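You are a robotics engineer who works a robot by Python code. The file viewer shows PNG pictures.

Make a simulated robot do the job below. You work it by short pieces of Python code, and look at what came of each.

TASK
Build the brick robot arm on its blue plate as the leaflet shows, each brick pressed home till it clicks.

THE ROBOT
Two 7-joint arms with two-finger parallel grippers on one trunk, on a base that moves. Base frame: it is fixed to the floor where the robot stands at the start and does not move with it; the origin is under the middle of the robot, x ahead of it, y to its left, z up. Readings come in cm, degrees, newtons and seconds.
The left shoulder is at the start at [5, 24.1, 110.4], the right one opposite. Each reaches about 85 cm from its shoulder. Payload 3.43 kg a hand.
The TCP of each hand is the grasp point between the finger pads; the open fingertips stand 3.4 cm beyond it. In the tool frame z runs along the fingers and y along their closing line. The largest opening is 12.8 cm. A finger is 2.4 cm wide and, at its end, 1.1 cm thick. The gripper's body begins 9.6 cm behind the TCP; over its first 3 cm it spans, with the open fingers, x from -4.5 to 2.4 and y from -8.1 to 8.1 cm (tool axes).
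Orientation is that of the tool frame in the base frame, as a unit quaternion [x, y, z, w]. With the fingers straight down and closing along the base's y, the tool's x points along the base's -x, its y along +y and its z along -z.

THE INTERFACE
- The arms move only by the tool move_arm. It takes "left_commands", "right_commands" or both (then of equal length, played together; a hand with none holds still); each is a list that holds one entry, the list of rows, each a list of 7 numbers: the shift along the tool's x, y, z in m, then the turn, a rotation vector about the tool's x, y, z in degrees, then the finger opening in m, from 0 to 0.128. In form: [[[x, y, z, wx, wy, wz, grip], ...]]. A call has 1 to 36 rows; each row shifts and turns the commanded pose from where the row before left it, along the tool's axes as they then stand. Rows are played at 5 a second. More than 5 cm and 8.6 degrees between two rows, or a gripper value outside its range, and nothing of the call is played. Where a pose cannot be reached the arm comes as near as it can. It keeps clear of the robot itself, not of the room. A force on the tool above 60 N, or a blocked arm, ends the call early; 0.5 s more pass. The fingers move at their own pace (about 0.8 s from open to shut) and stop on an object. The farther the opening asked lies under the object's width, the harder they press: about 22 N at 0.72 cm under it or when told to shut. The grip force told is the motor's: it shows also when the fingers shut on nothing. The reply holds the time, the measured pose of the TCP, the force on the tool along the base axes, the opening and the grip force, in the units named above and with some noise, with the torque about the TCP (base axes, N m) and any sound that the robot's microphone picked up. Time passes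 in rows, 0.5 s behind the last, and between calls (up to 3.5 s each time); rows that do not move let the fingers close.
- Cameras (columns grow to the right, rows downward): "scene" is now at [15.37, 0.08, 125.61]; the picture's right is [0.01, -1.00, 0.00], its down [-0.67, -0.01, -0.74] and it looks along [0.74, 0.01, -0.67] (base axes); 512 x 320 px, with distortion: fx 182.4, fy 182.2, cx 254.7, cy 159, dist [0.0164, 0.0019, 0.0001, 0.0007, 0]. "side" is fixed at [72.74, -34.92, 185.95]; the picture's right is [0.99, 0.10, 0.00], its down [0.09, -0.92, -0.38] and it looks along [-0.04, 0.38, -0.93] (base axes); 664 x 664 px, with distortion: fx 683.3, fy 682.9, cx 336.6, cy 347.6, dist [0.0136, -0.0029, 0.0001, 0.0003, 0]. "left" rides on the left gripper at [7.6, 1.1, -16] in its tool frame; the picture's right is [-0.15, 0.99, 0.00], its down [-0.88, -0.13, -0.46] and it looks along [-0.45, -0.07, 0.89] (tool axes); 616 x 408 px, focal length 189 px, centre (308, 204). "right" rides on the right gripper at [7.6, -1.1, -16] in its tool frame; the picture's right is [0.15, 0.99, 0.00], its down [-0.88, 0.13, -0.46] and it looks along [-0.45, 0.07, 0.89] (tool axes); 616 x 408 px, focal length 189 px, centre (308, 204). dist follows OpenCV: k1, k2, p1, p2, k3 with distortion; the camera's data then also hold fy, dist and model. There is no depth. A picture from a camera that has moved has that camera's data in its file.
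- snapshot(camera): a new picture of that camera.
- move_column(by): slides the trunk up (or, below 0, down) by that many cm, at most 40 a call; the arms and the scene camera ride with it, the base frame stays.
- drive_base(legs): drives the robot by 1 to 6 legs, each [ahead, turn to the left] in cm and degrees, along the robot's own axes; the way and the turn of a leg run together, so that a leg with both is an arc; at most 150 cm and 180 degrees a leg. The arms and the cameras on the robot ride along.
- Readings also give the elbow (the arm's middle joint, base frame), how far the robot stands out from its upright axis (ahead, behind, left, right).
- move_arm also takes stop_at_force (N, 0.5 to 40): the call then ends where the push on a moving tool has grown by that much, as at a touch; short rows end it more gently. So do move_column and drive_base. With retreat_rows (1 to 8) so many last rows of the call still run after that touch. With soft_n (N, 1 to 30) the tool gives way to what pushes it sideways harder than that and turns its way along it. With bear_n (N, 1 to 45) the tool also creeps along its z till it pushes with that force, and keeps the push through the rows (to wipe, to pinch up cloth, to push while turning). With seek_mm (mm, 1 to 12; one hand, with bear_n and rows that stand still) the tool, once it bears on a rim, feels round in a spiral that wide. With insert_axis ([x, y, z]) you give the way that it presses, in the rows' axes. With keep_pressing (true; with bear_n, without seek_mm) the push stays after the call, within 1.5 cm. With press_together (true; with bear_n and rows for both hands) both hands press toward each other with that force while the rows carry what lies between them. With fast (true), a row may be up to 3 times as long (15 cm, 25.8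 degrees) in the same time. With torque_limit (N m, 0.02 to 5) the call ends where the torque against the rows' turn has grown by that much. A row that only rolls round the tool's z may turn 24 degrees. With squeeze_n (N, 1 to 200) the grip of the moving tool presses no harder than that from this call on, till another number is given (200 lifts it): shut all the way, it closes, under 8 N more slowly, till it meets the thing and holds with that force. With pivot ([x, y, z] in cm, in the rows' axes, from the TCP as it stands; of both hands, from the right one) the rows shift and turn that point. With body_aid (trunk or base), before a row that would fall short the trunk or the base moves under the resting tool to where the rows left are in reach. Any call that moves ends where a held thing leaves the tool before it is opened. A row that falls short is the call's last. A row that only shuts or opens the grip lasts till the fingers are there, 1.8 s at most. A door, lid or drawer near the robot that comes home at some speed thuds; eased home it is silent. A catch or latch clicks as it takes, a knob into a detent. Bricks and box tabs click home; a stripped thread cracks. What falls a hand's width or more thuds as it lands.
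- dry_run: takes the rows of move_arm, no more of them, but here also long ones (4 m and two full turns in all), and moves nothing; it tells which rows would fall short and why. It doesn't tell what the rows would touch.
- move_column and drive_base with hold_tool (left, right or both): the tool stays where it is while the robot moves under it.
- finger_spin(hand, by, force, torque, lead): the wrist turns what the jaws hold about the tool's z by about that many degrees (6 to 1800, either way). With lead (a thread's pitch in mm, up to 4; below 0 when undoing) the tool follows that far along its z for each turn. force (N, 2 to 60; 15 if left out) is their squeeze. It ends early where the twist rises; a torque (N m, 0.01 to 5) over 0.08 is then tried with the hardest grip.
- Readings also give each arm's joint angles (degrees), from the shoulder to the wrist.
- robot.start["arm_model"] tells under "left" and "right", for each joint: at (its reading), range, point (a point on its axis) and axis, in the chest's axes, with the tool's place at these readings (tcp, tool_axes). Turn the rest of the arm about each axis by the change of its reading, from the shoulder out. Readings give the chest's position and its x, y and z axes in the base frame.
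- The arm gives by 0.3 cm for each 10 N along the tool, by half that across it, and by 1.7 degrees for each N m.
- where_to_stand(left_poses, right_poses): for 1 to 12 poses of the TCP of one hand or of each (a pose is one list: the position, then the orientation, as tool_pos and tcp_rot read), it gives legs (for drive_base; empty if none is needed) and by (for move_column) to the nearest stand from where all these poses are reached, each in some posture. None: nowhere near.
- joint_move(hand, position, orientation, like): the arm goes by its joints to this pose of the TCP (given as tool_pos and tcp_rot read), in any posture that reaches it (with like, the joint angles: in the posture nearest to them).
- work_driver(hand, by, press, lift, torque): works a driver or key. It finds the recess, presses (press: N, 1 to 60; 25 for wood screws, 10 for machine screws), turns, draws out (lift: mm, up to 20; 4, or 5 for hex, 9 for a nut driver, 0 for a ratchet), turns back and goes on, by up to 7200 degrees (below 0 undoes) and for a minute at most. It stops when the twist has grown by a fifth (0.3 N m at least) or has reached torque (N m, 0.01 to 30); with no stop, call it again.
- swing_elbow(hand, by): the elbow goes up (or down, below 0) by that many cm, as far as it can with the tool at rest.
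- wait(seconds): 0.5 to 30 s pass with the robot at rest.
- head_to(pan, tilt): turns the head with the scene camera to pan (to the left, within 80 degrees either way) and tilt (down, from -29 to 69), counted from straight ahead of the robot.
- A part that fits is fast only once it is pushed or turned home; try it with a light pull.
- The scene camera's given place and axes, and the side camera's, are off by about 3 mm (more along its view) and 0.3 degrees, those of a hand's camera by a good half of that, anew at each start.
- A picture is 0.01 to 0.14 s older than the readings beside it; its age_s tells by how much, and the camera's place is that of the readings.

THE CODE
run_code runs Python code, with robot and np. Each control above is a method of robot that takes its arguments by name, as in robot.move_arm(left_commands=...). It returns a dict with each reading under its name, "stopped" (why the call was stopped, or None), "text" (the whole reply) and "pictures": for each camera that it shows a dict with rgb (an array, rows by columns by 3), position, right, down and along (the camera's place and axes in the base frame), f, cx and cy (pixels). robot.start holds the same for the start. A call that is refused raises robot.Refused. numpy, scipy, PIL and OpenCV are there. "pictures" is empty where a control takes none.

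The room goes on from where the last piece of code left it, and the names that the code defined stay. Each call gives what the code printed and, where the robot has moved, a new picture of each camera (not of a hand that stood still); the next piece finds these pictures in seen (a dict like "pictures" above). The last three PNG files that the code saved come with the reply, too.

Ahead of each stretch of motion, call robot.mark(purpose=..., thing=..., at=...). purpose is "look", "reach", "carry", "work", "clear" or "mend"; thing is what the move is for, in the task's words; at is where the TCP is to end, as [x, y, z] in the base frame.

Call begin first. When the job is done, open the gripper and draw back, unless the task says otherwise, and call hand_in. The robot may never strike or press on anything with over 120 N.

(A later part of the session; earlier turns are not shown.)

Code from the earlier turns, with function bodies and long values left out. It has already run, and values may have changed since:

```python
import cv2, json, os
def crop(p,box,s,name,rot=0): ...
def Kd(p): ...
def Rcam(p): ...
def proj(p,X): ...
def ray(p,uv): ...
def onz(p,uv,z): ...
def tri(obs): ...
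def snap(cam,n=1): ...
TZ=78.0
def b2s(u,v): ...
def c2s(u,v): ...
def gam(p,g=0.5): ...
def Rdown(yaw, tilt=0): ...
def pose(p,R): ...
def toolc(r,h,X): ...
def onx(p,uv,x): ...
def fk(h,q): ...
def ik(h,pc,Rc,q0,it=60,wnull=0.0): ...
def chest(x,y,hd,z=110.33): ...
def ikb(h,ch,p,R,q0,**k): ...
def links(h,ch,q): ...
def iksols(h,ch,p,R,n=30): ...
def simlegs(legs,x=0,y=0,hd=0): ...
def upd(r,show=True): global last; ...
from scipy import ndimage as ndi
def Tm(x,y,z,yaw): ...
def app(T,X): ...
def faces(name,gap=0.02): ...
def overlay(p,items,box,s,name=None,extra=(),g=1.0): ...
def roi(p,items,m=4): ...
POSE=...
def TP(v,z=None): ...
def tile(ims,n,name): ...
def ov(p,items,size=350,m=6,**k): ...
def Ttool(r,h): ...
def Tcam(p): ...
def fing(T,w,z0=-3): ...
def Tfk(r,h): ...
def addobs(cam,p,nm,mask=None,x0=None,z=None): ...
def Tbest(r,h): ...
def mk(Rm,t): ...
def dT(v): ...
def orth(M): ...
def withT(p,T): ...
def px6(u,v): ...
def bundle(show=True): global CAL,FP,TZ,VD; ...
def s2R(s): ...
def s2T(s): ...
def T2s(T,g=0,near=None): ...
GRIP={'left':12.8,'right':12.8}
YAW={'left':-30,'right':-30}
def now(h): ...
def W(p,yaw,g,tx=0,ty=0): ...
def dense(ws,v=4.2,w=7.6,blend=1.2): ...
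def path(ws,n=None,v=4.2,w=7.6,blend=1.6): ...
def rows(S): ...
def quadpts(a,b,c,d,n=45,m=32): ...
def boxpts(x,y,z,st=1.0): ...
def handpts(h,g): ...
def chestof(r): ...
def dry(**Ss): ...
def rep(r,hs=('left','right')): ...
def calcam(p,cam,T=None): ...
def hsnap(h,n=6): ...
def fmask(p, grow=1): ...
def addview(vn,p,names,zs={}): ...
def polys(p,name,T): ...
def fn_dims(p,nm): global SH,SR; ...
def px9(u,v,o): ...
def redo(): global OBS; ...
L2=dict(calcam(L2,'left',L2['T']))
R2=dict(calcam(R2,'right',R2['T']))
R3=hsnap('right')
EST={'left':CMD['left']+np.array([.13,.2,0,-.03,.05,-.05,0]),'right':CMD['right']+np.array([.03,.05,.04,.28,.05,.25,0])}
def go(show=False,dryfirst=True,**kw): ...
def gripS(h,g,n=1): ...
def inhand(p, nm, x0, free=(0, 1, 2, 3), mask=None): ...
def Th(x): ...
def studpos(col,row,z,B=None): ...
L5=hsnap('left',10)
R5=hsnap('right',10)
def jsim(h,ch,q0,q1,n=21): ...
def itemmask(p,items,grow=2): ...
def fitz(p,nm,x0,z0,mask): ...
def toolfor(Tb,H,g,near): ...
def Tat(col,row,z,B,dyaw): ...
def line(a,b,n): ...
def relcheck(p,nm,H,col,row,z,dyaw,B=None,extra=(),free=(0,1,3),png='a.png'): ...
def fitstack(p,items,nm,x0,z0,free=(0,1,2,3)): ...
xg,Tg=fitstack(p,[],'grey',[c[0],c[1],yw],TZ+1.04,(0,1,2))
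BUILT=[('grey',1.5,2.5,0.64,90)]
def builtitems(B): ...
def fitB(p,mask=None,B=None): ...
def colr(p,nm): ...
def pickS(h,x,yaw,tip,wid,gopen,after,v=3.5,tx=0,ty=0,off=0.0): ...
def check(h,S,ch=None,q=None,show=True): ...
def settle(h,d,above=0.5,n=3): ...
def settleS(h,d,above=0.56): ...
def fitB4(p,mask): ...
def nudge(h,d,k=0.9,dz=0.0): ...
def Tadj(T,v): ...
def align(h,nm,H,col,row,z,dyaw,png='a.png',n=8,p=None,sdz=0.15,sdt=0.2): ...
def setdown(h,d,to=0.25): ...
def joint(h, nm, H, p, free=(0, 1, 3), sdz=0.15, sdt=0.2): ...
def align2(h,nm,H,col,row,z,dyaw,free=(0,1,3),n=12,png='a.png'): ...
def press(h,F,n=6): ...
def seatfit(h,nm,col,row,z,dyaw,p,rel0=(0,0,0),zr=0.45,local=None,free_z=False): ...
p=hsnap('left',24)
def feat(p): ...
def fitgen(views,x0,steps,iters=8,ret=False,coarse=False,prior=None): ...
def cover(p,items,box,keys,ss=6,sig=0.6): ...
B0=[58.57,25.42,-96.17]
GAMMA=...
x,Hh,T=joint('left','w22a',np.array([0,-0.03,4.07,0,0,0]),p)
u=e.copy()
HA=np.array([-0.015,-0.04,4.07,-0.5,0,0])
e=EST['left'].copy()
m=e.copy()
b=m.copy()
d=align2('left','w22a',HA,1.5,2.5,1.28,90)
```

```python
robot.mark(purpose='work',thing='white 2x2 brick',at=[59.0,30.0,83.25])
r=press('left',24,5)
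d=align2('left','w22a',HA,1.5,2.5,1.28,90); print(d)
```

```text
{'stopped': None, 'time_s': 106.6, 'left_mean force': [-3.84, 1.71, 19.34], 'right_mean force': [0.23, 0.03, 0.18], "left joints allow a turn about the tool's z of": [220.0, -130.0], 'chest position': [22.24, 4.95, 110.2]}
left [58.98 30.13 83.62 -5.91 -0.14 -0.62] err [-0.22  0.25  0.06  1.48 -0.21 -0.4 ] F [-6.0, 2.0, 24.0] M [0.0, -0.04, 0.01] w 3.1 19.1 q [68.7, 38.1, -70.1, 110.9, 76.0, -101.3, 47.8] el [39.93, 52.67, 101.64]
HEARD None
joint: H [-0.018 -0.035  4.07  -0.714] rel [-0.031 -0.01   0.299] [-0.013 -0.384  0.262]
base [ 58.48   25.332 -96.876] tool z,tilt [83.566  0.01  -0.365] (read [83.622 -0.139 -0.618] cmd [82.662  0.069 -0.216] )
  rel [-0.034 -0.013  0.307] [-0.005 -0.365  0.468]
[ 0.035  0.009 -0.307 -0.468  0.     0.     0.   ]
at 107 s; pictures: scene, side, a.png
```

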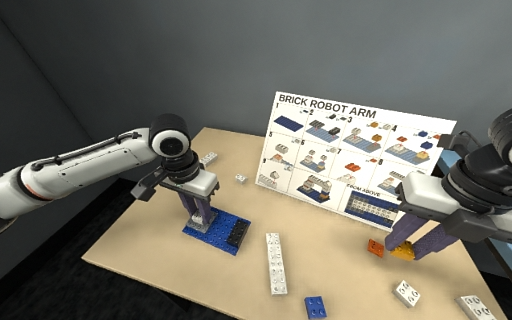

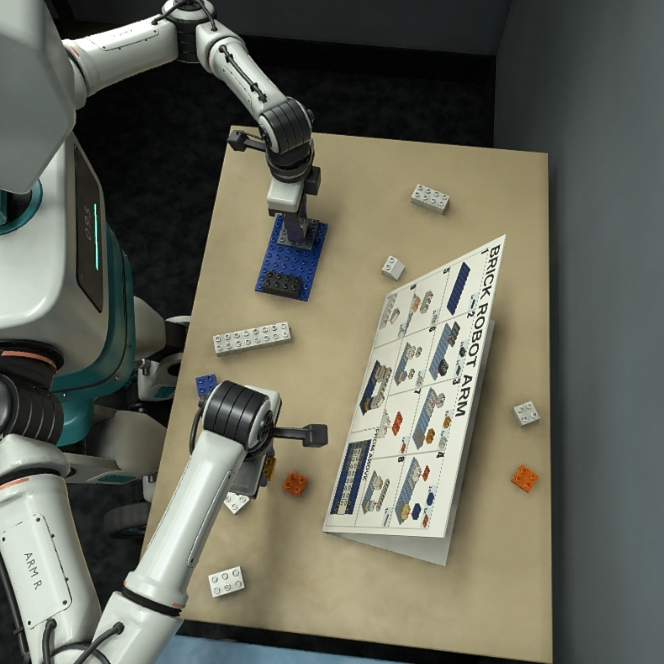

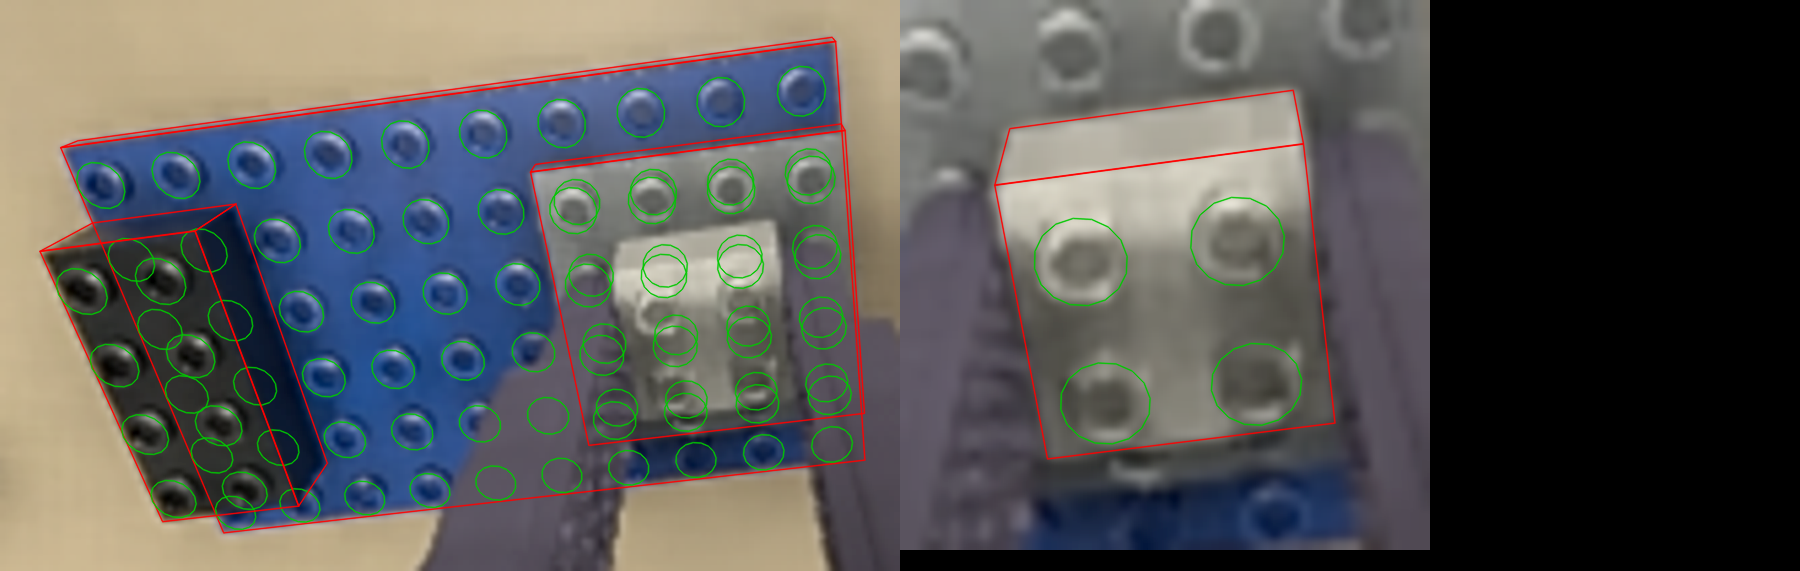

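```python
r=press('left',33,6)
d=align2('left','w22a',HA,1.5,2.5,1.28,90); print(d)
print(seatfit('left','w22a',1.5,2.5,1.28,90,align.p,free_z=True,zr=0.2)[6:])
```

```text
{'stopped': None, 'time_s': 108.0, 'left_mean force': [-6.96, 2.53, 31.44], 'right_mean force': [-0.15, 0.06, -0.18], "left joints allow a turn about the tool's z of": [220.0, -130.0], 'chest position': [22.19, 4.94, 110.19]}
left [58.94 30.07 83.54 -6.01 -0.25 -0.6 ] err [-0.26  0.19  0.88  1.38 -0.32 -0.39] F [-8.0, 3.0, 30.9] M [-0.05, -0.1, -0.01] w 3.1 19.4 q [68.6, 37.9, -70.2, 110.8, 75.9, -101.4, 47.7] el [39.84, 52.61, 101.47]
HEARD None
joint: H [-0.02  -0.052  4.07  -1.029] rel [-0.009 -0.025  0.265] [ 0.034 -0.332 -0.124]
base [ 58.414  25.288 -96.925] tool z,tilt [83.541 -0.115 -0.378] (read [83.543 -0.254 -0.603] cmd [82.307  0.069 -0.216] )
  rel [-0.015 -0.016  0.282] [ 0.12  -0.377  0.417]
[ 0.017  0.014 -0.282 -0.417  0.     0.     0.   ]
[-0.005 -0.035  0.22   0.246]
at 108 s; pictures: scene, side, a.png
```

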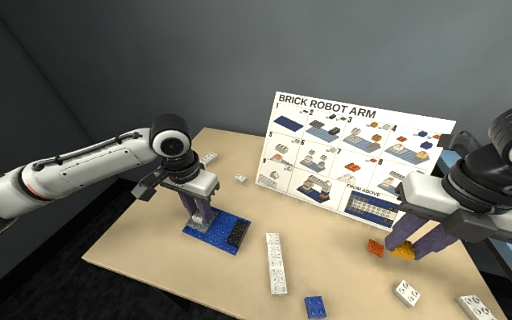

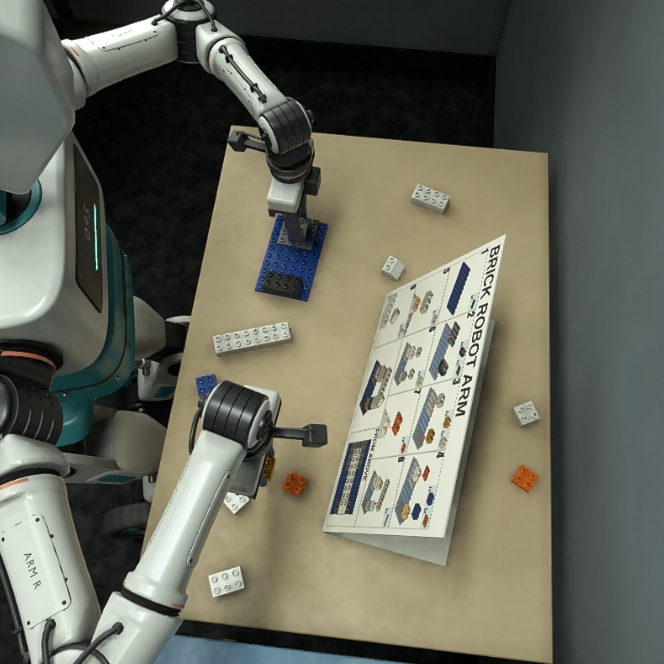

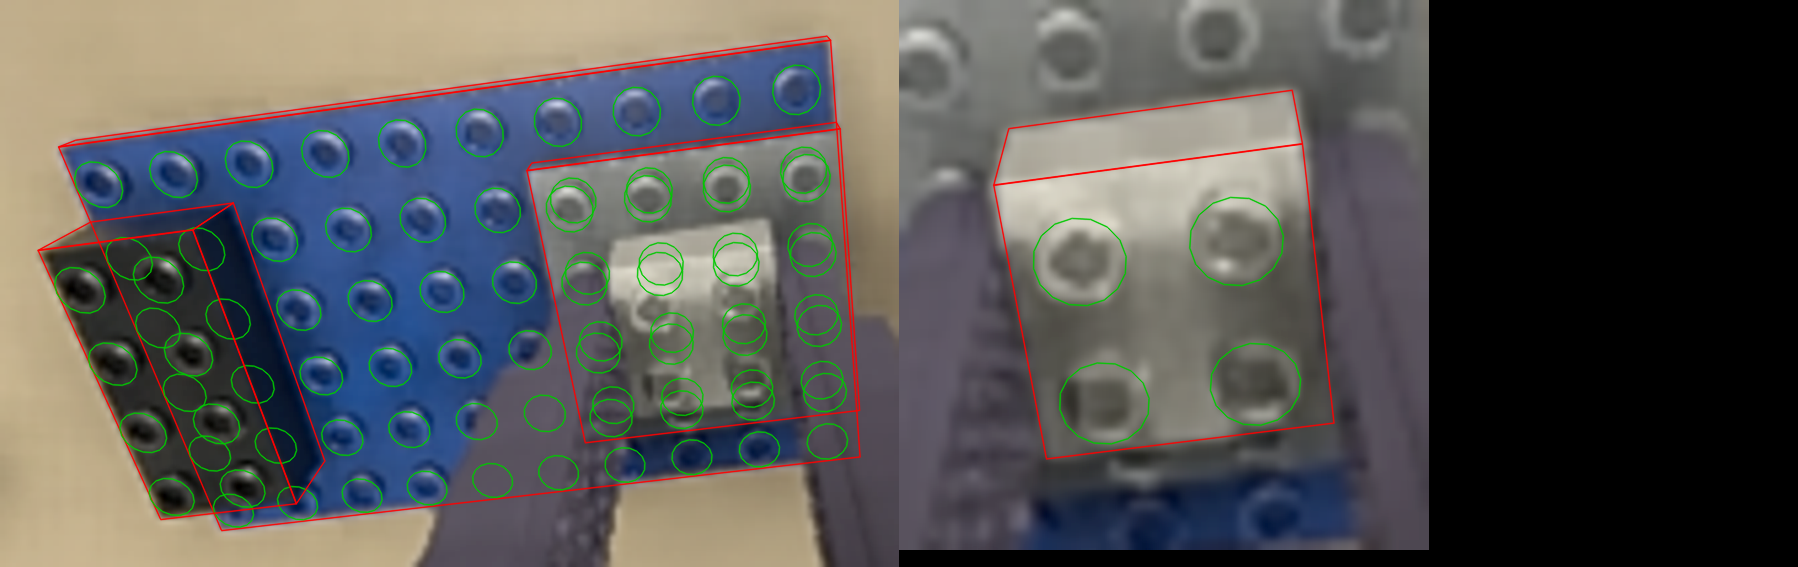

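```python
def cop(r,h,lever):
    F=np.array(r[h+'_wrist_force']); M=np.array(r[h+'_moment']); rz=-lever/100
    return np.array([(rz*F[0]-M[1])/F[2],(M[0]+rz*F[1])/F[2]])*100
print('cop',cop(last,'left',4.0))
x,Hh,T=joint('left','w22a',HA,align.p,(0,1,2,3,5)); print(Hh)
robot.mark(purpose='mend',thing='white 2x2 brick',at=[59.1,30.0,83.5])
e=EST['left'].copy(); u=e.copy(); u[2]=83.5; u[0]+=0.12; b=u.copy(); b[0]+=0.13
r=go(left=np.array([e,(e+u)/2,u,b,b,b]))
print('cop',cop(last,'left',4.0))
d=align2('left','w22a',HA,1.5,2.5,1.28,90); print(d)
x,Hh,T=joint('left','w22a',HA,align.p,(0,1,2,3,5)); print(Hh)
```

```text
cop [ 1.359 -0.55 ]
[-0.027 -0.061  4.032 -0.955  0.    -1.116]
{'stopped': None, 'time_s': 109.1, 'left_mean force': [-2.15, -0.36, 6.14], 'right_mean force': [0.59, 0.51, -0.36], "left joints allow a turn about the tool's z of": [220.0, -130.0], 'chest position': [22.31, 4.93, 110.16]}
left [59.14 30.06 83.53 -5.98 -0.12 -0.27] err [-0.31  0.18  0.03  1.41 -0.19 -0.06] F [-3.2, 0.9, 6.7] M [0.0, -0.02, -0.01] w 3.1 20.1 q [68.8, 37.7, -70.1, 110.3, 76.2, -101.6, 47.5] el [40.38, 52.68, 101.37]
cop [ 2.209 -0.537]
joint: H [-0.023 -0.052  4.07  -1.426] rel [-0.02  -0.032  0.295] [ 0.045 -0.185 -0.223]
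base [ 58.59   25.268 -97.165] tool z,tilt [83.578 -0.074 -0.151] (read [83.535 -0.122 -0.274] cmd [83.5    0.069 -0.216] )
  rel [-0.027 -0.015  0.319] [ 0.076 -0.149  0.686]
[ 0.028  0.011 -0.319 -0.686  0.     0.     0.   ]
[-0.001 -0.08   4.034 -1.81   0.     0.484]
at 109 s; pictures: scene, side, a.png
```

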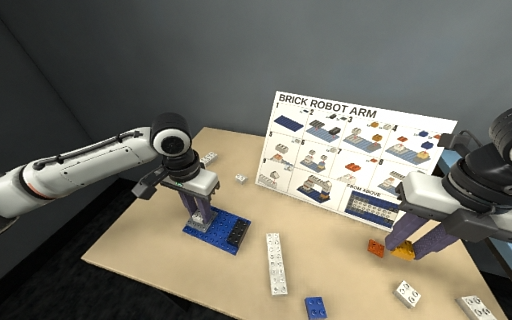

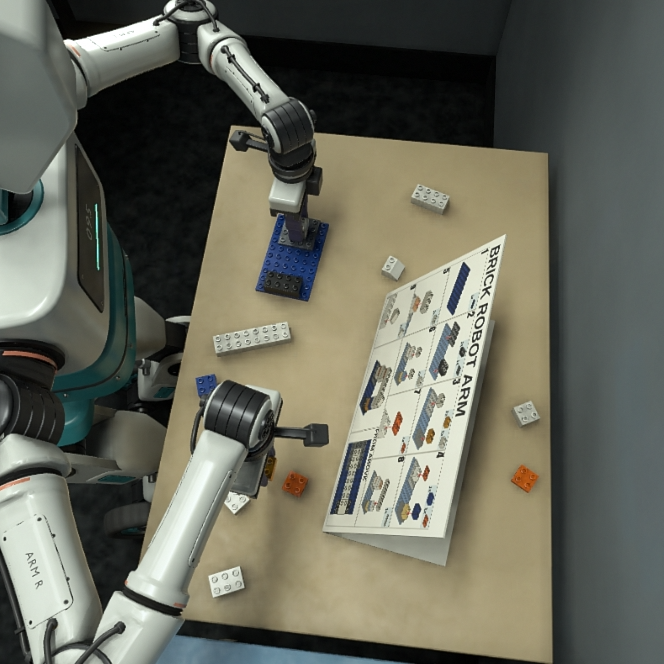

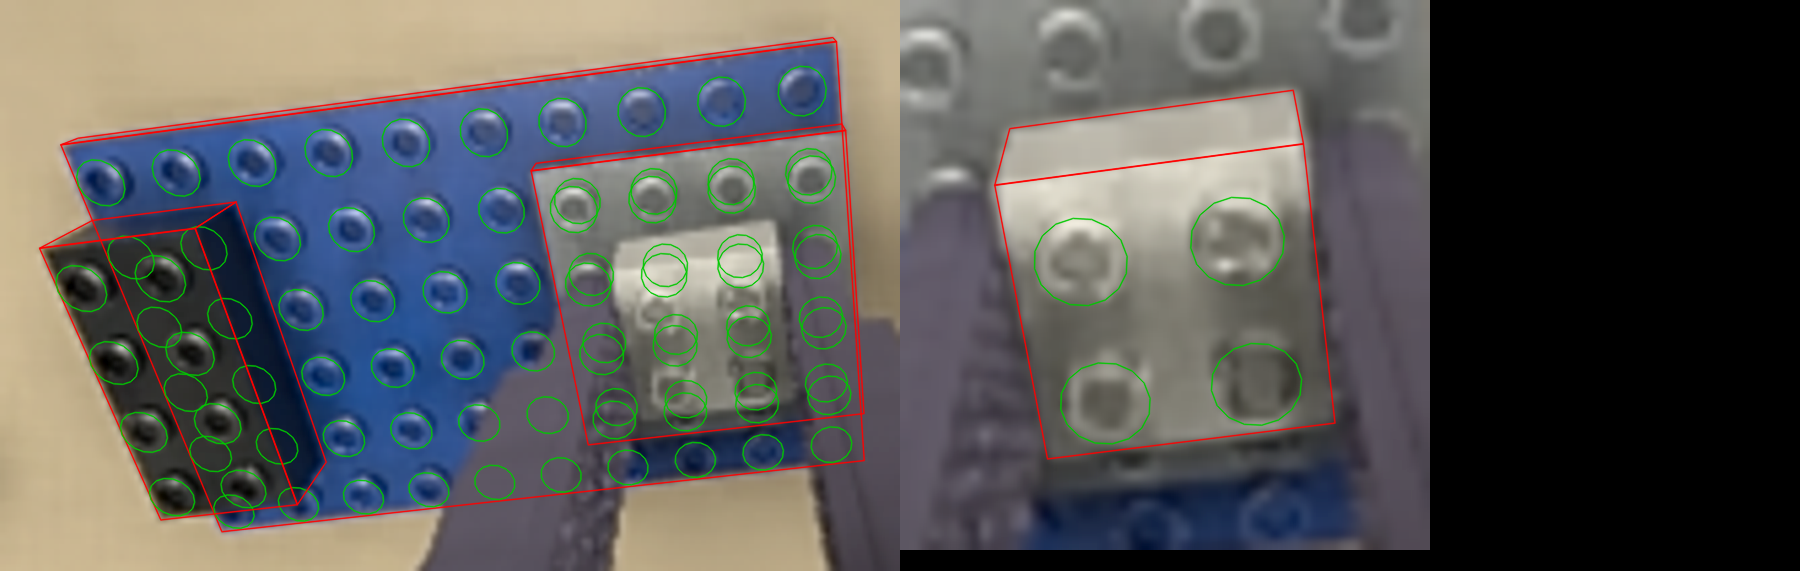

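```python
def press(h,F,n=6,comp=(0,0)):
    z0=EST[h].copy(); S=np.array([z0+np.r_[np.array(comp)*min(1,i/3.),0,0,0,0,0] for i in range(n+1)])
    r=go(**{h:S},bear_n=F)
    f=r[h+'_wrist_force'][2]; m=now(h)
    EST[h]=S[-1].copy(); EST[h][2]=m[2]-0.04*f
    print('HEARD',r.get('heard'),'cop',cop(r,h,4)); return r
robot.mark(purpose='work',thing='white 2x2 brick',at=[59.1,30.05,83.25])
r=press('left',33,6,(-0.25,0.07))
d=align2('left','w22a',HA,1.5,2.5,1.28,90); print(d)
```

```text
{'stopped': None, 'time_s': 110.5, 'left_mean force': [0.27, 1.41, 32.26], 'right_mean force': [0.31, -0.14, 0.1], "left joints allow a turn about the tool's z of": [220.0, -130.0], 'chest position': [22.4, 4.77, 110.3], 'heard': 'click'}
left [59.37 29.93 83.24 -6.22 -0.16 -0.07] err [ 0.17 -0.02 -0.26  1.17 -0.23  0.15] F [1.0, 2.6, 32.6] M [0.07, 0.38, -0.05] w 3.1 19.5 q [68.3, 37.4, -70.3, 109.7, 75.6, -101.3, 46.9] el [40.2, 52.51, 101.37]
HEARD click cop [-1.288 -0.104]
joint: H [-0.054 -0.04   4.07  -0.719] rel [ 0.109 -0.02  -0.125] [ 0.089 -0.012 -0.111]
base [ 58.745  25.159 -96.821] tool z,tilt [83.141 -0.119 -0.023] (read [83.237 -0.157 -0.069] cmd [81.933  0.069 -0.216] )
  rel [ 0.07  -0.02  -0.118] [ 0.119 -0.021  0.104]
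[-0.067  0.028  0.118 -0.104  0.     0.     0.   ]
at 111 s; pictures: scene, left, side, a.png
```

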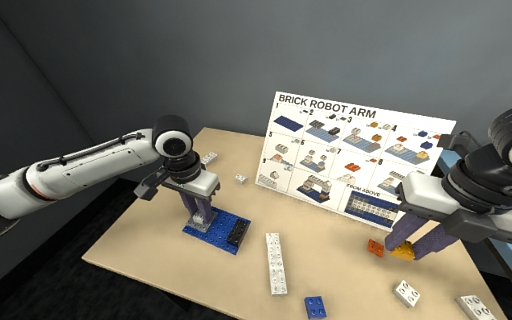

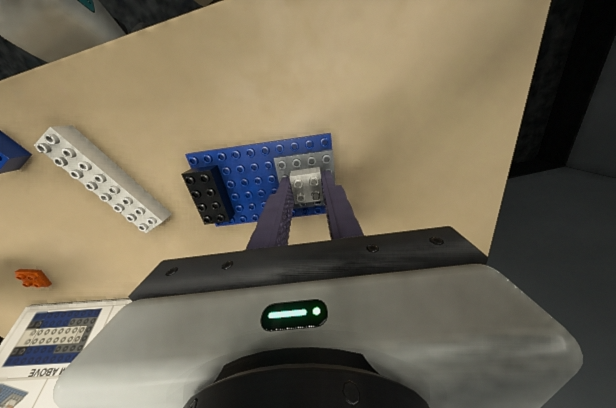

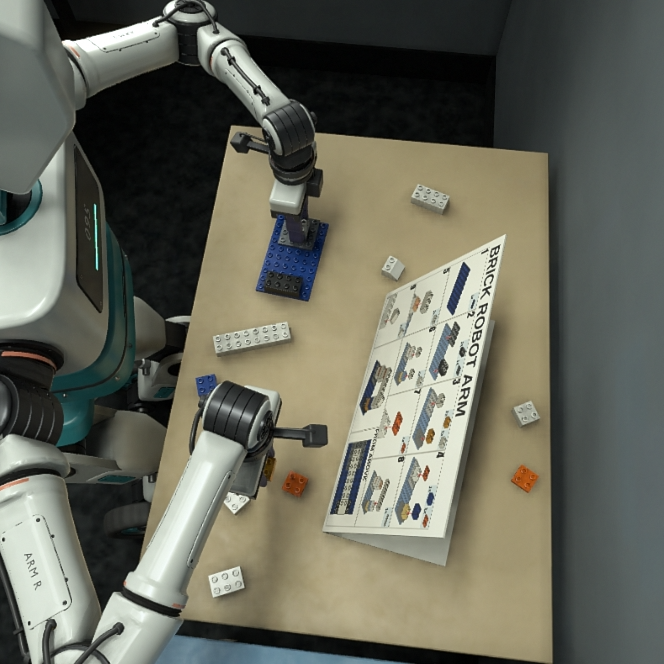

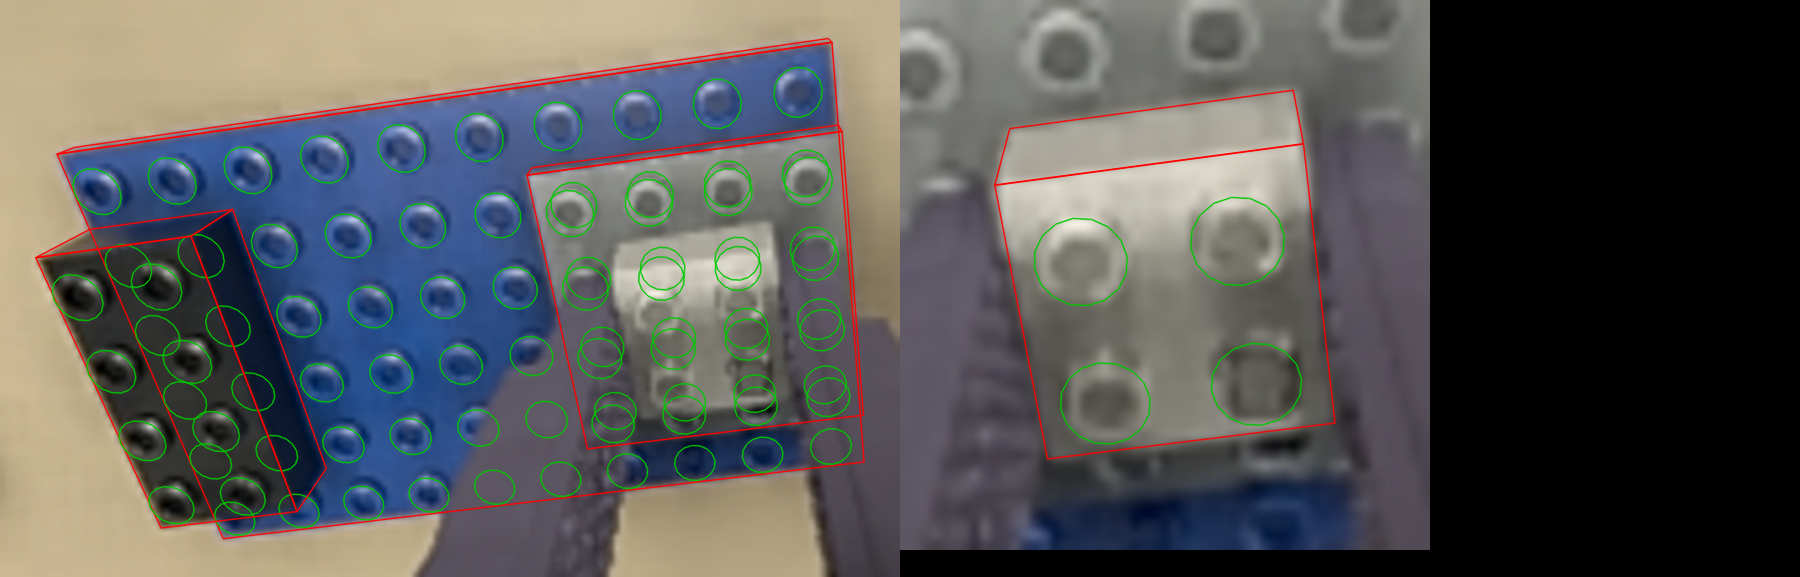

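```python
BUILT.append(('w22a',1.5,2.5,1.28,90))
pR=hsnap('right',12); HY=inhand(pR,'yellow',[0,0,4.25,0,0,0],(0,1,3)); print(HY,inhand(pR,'yellow',HY,(0,1,2,3)))
def releaseS(h,comp=(0,0),gopen=4.4):
    e=EST[h].copy(); m=now(h); up=e.copy(); up[2]=m[2]+0.1; up[:2]-=0.8*np.array(comp); o=up.copy(); o[6]=gopen
    return np.array([e,(e+up)/2,up,o])
Rl=releaseS('left',(-0.25,0.07)); o=Rl[-1]
SL=np.vstack([Rl[:-1],path([o,o+[0,0,5,0,0,0,0],W([56,44,92],5,5.2)],v=3.5)])
def hoverS(h,H,col,row,z,dyaw,above=0.8): return toolfor(Tat(col,row,TZ+z+above,POSE['base'],dyaw),H,GRIP[h],YAW[h])
sT=hoverS('right',HY,8.5,2.5,2.56,-90); print(sT)
eR=EST['right']
SR_=path([eR,W([58.5,14,90],sT[3],2.2),sT+[0,0,2,0,0,0,0],sT],v=3.2)
SR_=np.vstack([[eR]*3,SR_]); check('left',SL); check('right',SR_)
robot.mark(purpose='carry',thing='yellow 2x2 brick',at=[float(v) for v in sT[:3]-[0,0,.8]])
r=go(left=SL,right=SR_)
d=align2('right','yellow',HY,8.5,2.5,2.56,-90); print(d)
```

```text
[0.001 0.023 4.25  0.51  0.    0.   ] [0.002 0.022 4.252 0.619 0.    0.   ]
[  57.986   18.827   85.519 -187.331    0.       0.       2.2  ]
left rows 11 clr [17.2 42.7  0.6 26.9] err 0.01 mg 7 q [  74.   58.  -60.  110.   88. -108.   39.] el [ 31.  58. 106.]
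right rows 17 clr [12.4 36.4  4.2 19.2] err 0.01 mg 9 q [  98.    5. -101.   96.  -83.   79.  112.] el [ 63. -10. 114.]
{'stopped': None, 'time_s': 114.5, "left joints allow a turn about the tool's z of": [210.0, -130.0], "right joints allow a turn about the tool's z of": [60.0, -280.0], 'chest position': [22.39, 4.94, 110.15]}
left [55.61 44.06 91.67  6.13 -0.4   0.48] err [-0.39  0.06 -0.33  1.13 -0.4   0.48] F [0.3, -0.2, 0.0] M [-0.02, -0.02, -0.01] w 5.18 0.2 q [79.6, 60.0, -67.5, 110.8, 89.9, -105.1, 41.1] el [31.06, 58.81, 107.8]
right [  57.94   18.86   85.5  -187.22    0.11    0.04] err [-0.04  0.04 -0.02  0.11  0.11  0.04] F [0.0, 0.0, -0.3] M [0.01, -0.01, 0.0] w 3.1 20.0 q [98.2, 5.6, -100.3, 96.7, -82.9, 79.6, 111.7] el [63.66, -10.39, 114.19]
joint: H [-0.003  0.013  4.25   0.07 ] rel [-0.072  0.12   0.74 ] [-0.143  0.072 -0.366]
base [ 58.647  25.34  -96.801] tool z,tilt [85.46   0.133  0.087] (read [85.501  0.114  0.044] cmd [85.519  0.    -0.   ] )
  rel [-0.077  0.129  0.741] [-0.132  0.088  0.087]
[-0.061  0.137 -0.741 -0.087  0.     0.     0.   ]
at 115 s; pictures: scene, right, left, side, a.png
```

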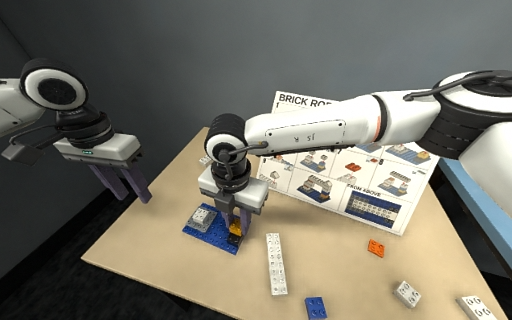

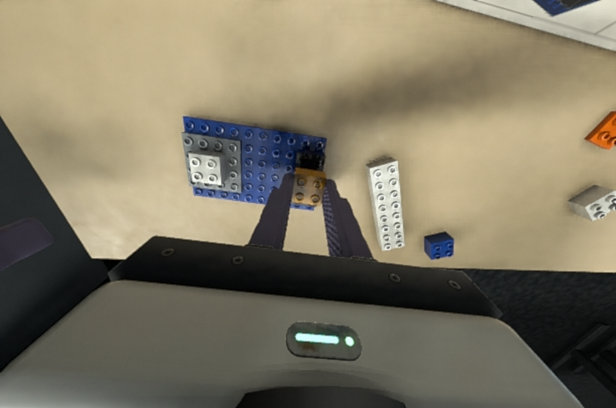

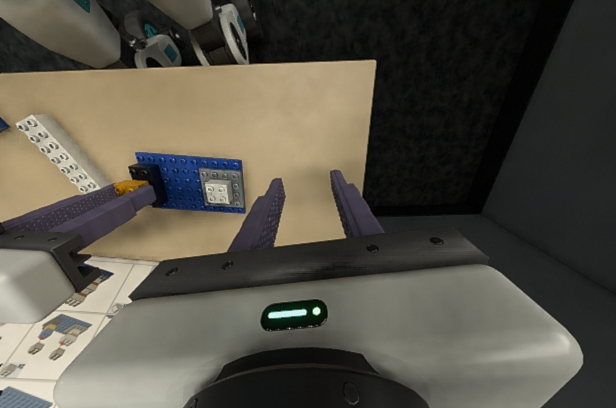

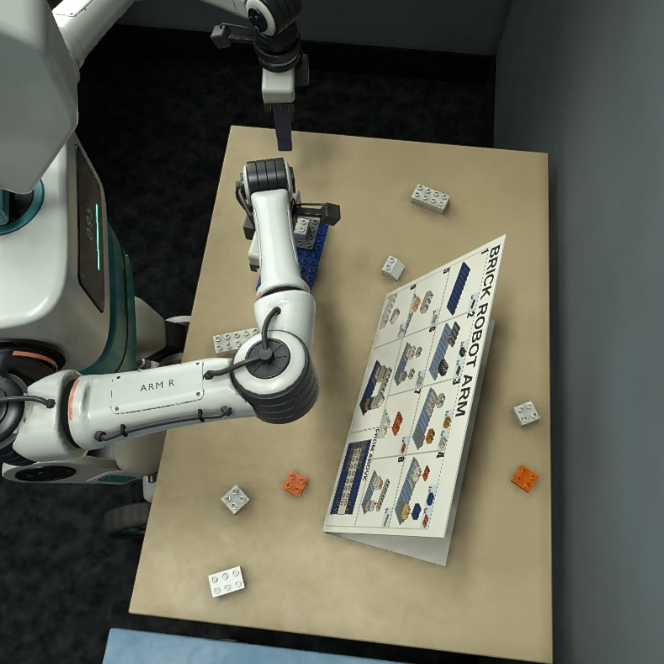

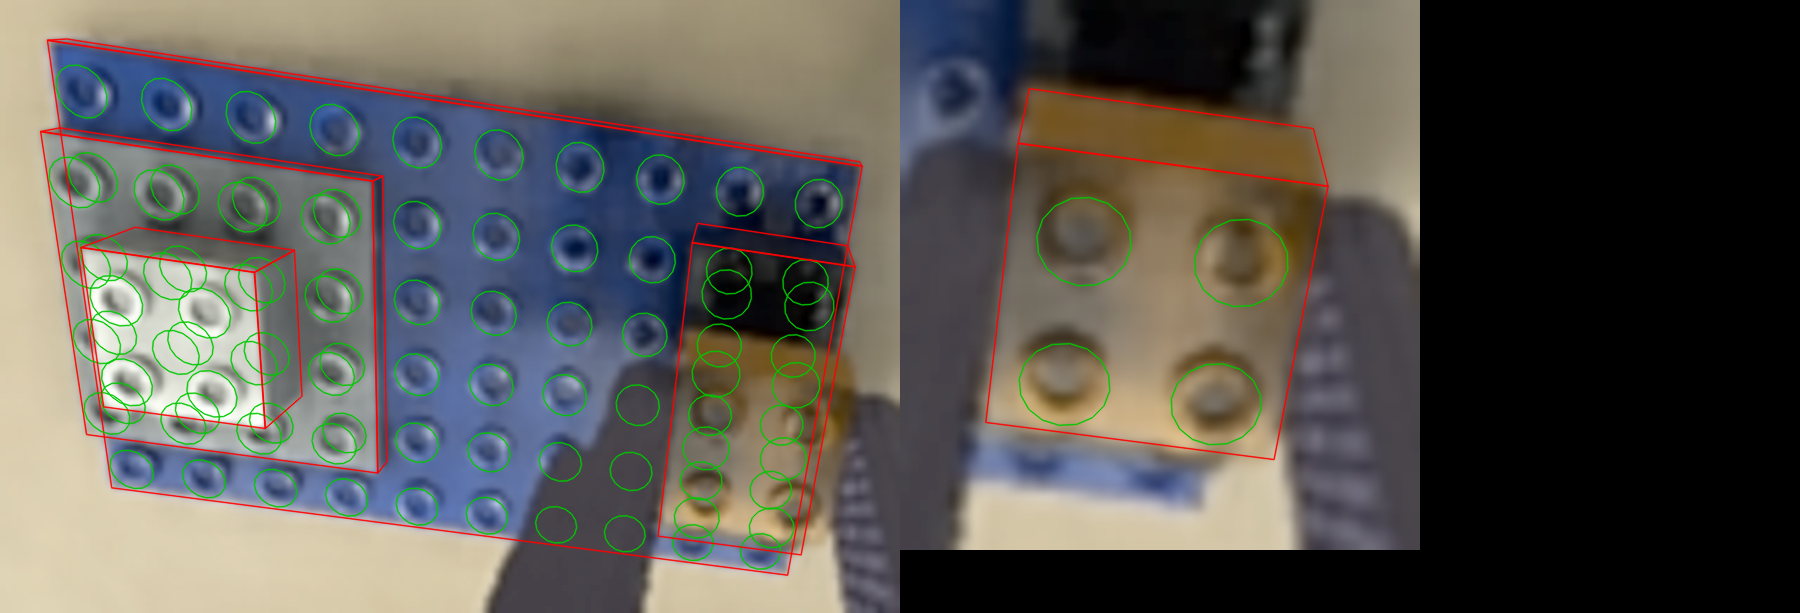

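```python
EST['left']=now('left')
HY=np.array([0,0.018,4.25,0.2,0,0])
def centre(h,d,above=0.58):
    e=EST[h]; b=e.copy(); b[:2]+=d[:2]; b[3]+=d[3] if abs(d[3])>0.25 else 0; b[2]+=d[2]+above
    return go(**{h:np.array([e,b,b])})
def setdown(h,d,to=0.2,k=1.0):
    e=EST[h]; m=e.copy(); m[:2]+=k*d[:2]; m[3]+=d[3] if abs(d[3])>0.4 else 0; b=m.copy(); b[2]+=d[2]+to
    m2=m.copy(); m2[2]=(m[2]+b[2])/2
    return go(**{h:np.array([e,m,m2,b,b,b])})
centre('right',np.array([-0.06,0.132,-0.74,0,0,0,0]))
d=align2('right','yellow',HY,8.5,2.5,2.56,-90); print(d)
```

```text
{'stopped': None, 'time_s': 115.1, "right joints allow a turn about the tool's z of": [60.0, -280.0], 'chest position': [22.39, 4.94, 110.15]}
right [  57.95   18.97   85.36 -187.27    0.11    0.02] err [ 0.03  0.02 -0.    0.06  0.11  0.02] F [-0.8, 0.4, 0.5] M [-0.04, 0.01, 0.02] w 3.1 19.5 q [98.0, 5.4, -100.4, 96.4, -83.0, 79.5, 111.7] el [63.27, -10.17, 114.04]
joint: H [-0.003  0.005  4.25   0.146] rel [-0.058 -0.037  0.639] [-0.042  0.057 -0.24 ]
base [ 58.657  25.291 -96.884] tool z,tilt [85.356  0.018  0.025] (read [85.357  0.107  0.016] cmd [85.359  0.    -0.   ] )
  rel [-0.062 -0.028  0.637] [-0.017  0.025 -0.185]
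[-0.065 -0.02  -0.637  0.185  0.     0.     0.   ]
at 115 s; pictures: scene, side, a.png
```

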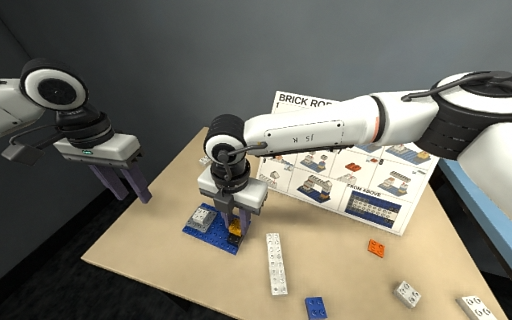

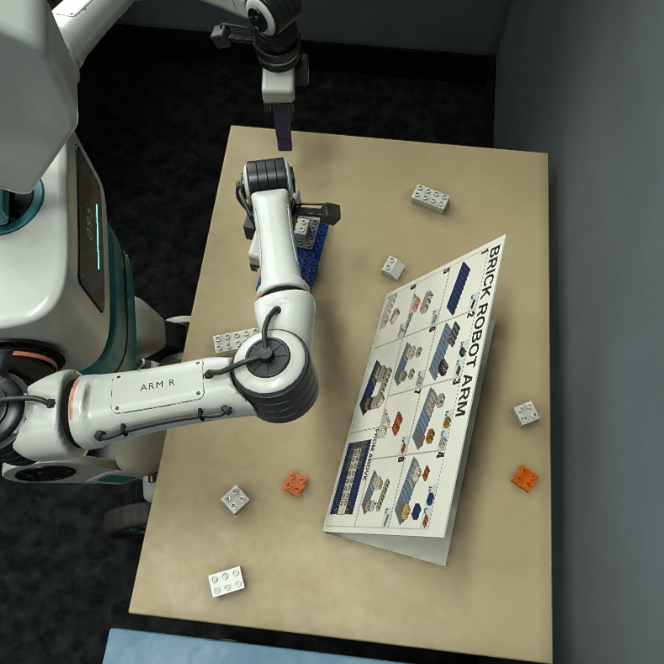

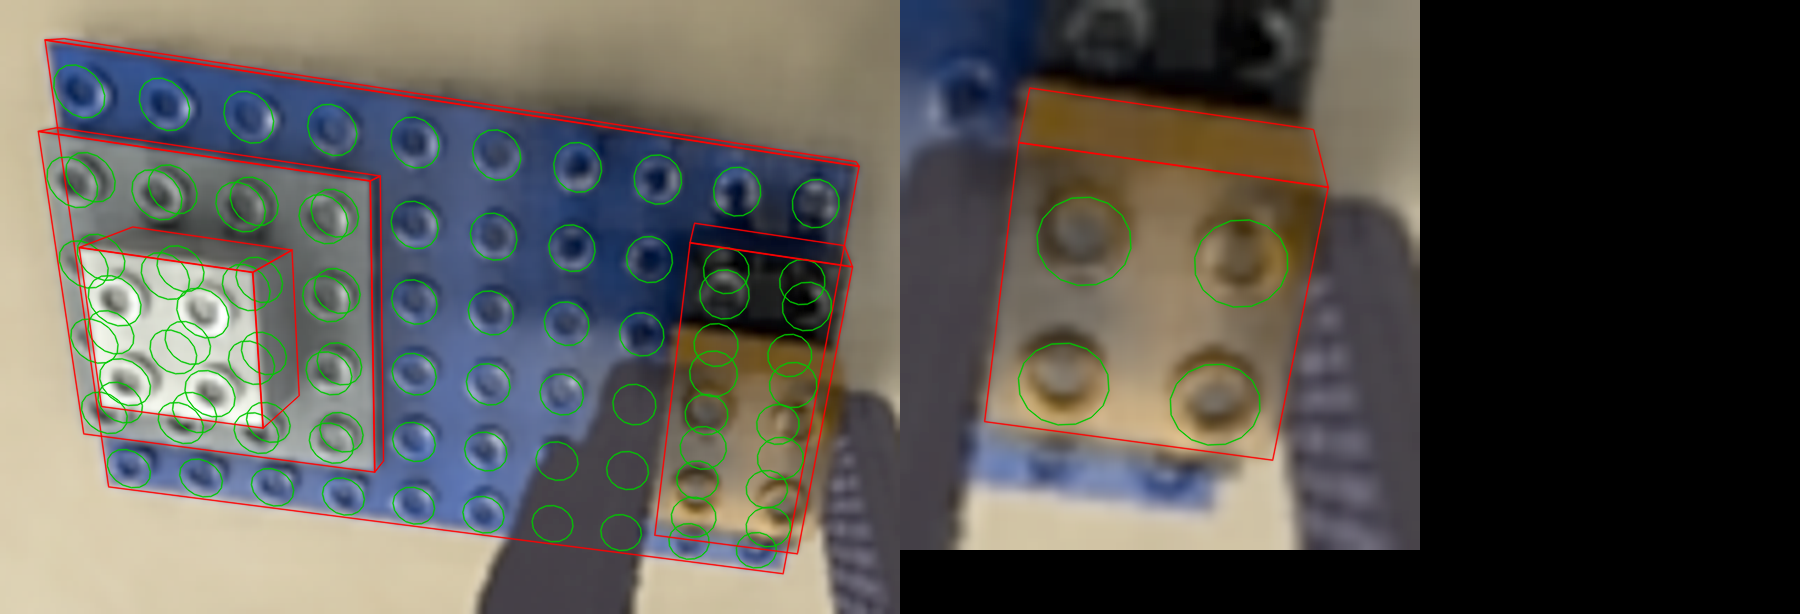

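```python
robot.mark(purpose='work',thing='yellow 2x2 brick',at=[57.9,18.95,84.7])
setdown('right',d,to=0.22)
d=align2('right','yellow',HY,8.5,2.5,2.56,-90,png=None); print(d)
```

```text
{'stopped': None, 'time_s': 116.1, 'left_mean force': [0.02, 0.2, -0.2], 'right_mean force': [-0.16, 0.24, 0.95], "right joints allow a turn about the tool's z of": [60.0, -280.0], 'chest position': [22.38, 4.94, 110.15]}
right [  57.83   18.99   84.97 -187.21    0.13   -0.13] err [-0.03  0.06  0.03  0.13  0.13 -0.13] F [0.4, 0.1, 0.3] M [-0.01, 0.02, 0.04] w 3.1 19.8 q [97.6, 5.3, -100.7, 96.5, -83.4, 79.1, 111.8] el [63.66, -10.39, 113.77]
joint: H [-0.028  0.019  4.25   0.669] rel [0.1   0.011 0.223] [0.008 0.003 0.235]
base [ 58.64   25.329 -96.808] tool z,tilt [84.949 -0.051 -0.128] (read [84.972  0.127 -0.134] cmd [84.942  0.    -0.   ] )
  rel [0.061 0.007 0.23 ] [ 0.05  -0.128 -0.197]
[ 0.062 -0.    -0.23   0.197  0.     0.     0.   ]
at 116 s; pictures: scene, right, side
```

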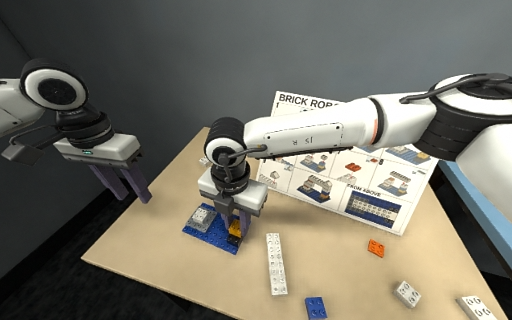

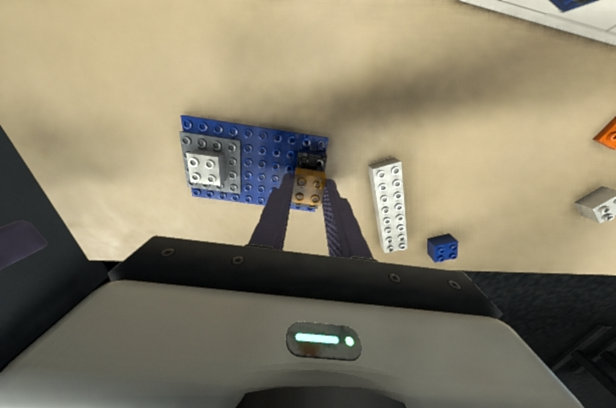

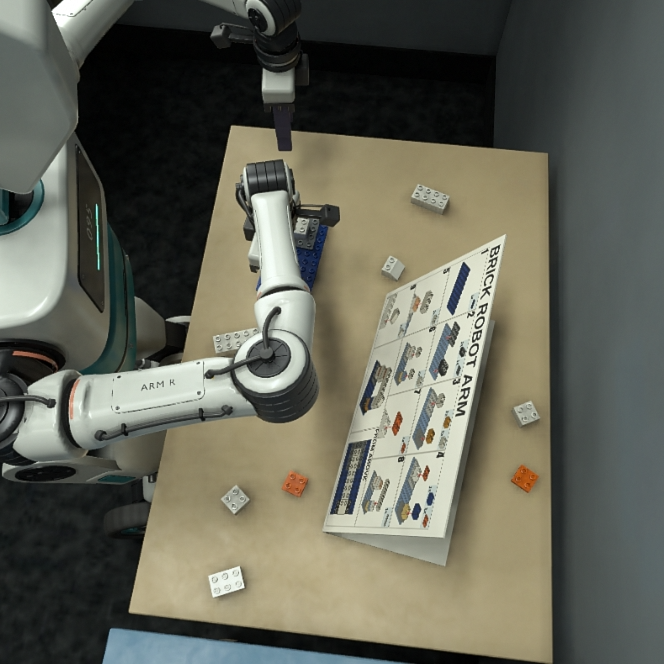

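```python
cR=(-0.02,-0.16)
r=press('right',31,6,cR)
d=align2('right','yellow',HY,8.5,2.5,2.56,-90,png=None); print(d)
```

```text
{'stopped': None, 'time_s': 117.6, 'left_mean force': [0.22, 0.13, 0.12], 'right_mean force': [-0.6, -0.91, 28.12], "right joints allow a turn about the tool's z of": [60.0, -280.0], 'chest position': [22.24, 4.81, 110.16], 'heard': 'click'}
right [  57.86   18.92   84.49 -187.19    0.56    0.22] err [ 0.02  0.14 -0.45  0.14  0.56  0.22] F [-0.8, -0.7, 30.1] M [-0.12, 0.03, 0.03] w 3.1 19.6 q [97.1, 5.4, -101.1, 96.7, -84.4, 78.5, 112.0] el [63.33, -10.28, 113.45]
HEARD click cop [ 0.007 -0.306]
joint: H [-0.08   0.016  4.25   0.748] rel [ 0.134 -0.016 -0.253] [-0.319  0.16   0.398]
base [ 58.684  25.258 -96.838] tool z,tilt [84.469  0.303  0.181] (read [84.488  0.561  0.22 ] cmd [83.284  0.    -0.   ] )
  rel [ 0.053 -0.015 -0.25 ] [-0.302  0.183 -0.15 ]
[ 0.051 -0.021  0.25   0.15   0.     0.     0.   ]
at 118 s; pictures: scene, right, side
```

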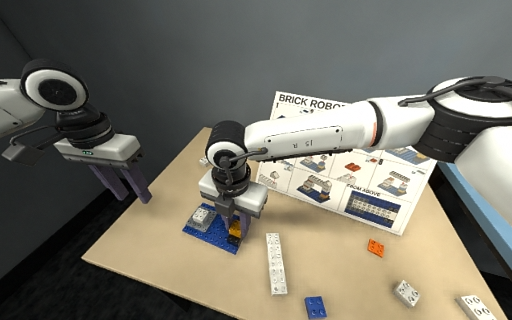

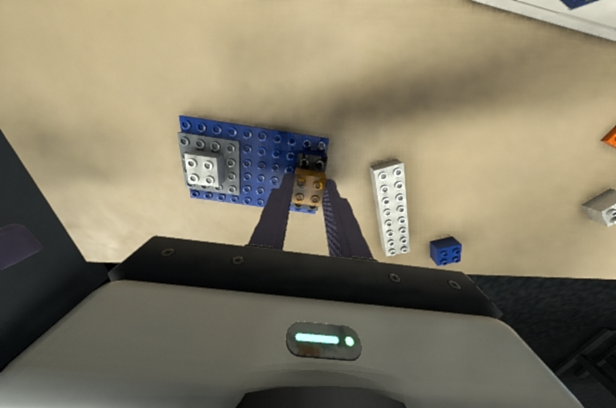

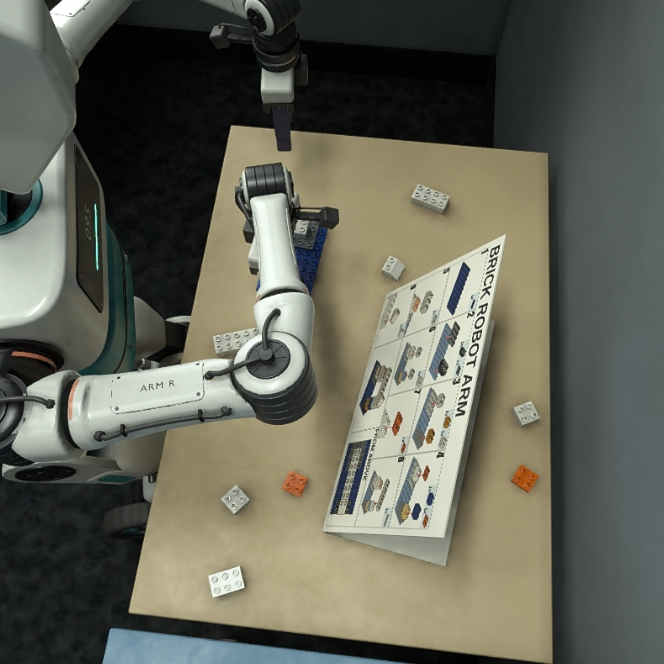

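```python
BUILT.append(('yellow',8.5,2.5,2.56,-90))
robot.mark(purpose='clear',thing='yellow 2x2 brick',at=[57.9,18.95,91.6])
r=go(right=releaseS('right',cR))
z0=last['chest position'][2]
r=upd(robot.move_column(by=7),False); CMD={}
for h in ('left','right'): EST[h]=now(h)
rep(r); print(r['trunk travel left (down, up)'])
pR=hsnap('right',8); print(fitB(pR,fmask(pR)))
a=POSE['blue']; ya=a[2]-180; e=EST['right']
S=path([e,W([a[0]+1,a[1]+2,89],ya,4.8),W([a[0],a[1],TZ+3.4+3.2],ya,4.8)],v=4)
check('right',S); dry(right=S)
```

```text
{'stopped': None, 'time_s': 118.7, "right joints allow a turn about the tool's z of": [60.0, -280.0], 'chest position': [22.39, 4.9, 110.15]}
right [  57.8    18.96   84.46 -187.17    0.16    0.14] err [-0.06  0.05 -0.13  0.16  0.16  0.14] F [-0.1, 1.2, 3.0] M [-0.02, 0.02, 0.0] w 4.47 0.0 q [97.2, 5.2, -101.1, 96.7, -84.1, 78.7, 112.1] el [63.63, -10.1, 113.51]
{'stopped': None, 'time_s': 120.1, 'chest position': [22.4, 4.95, 117.17]}
left [55.56 44.04 98.66  6.11 -0.41  0.47] err  F [-0.6, -0.1, 0.3] M [-0.01, 0.01, -0.01] w 5.18 0.1 q [79.9, 60.1, -67.9, 110.9, 90.0, -104.9, 41.1] el [30.73, 58.9, 114.82]
right [  57.76   18.97   91.47 -187.16    0.21    0.14] err  F [0.3, 0.2, 0.4] M [0.04, 0.0, 0.04] w 4.47 0.1 q [97.2, 5.3, -101.1, 96.9, -84.2, 78.6, 112.2] el [63.5, -10.13, 120.62]
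[-34.3, 5.8]
[ 58.495  24.776 -96.764]
right rows 9 clr [19.3 38.7  3.2 19.2] err 0.01 mg 2 q [  93.   32. -117.  142. -109.   73.  108.] el [ 64. -25. 118.]
dry: every row is in reach
at 120 s; pictures: scene, right, left, side
```

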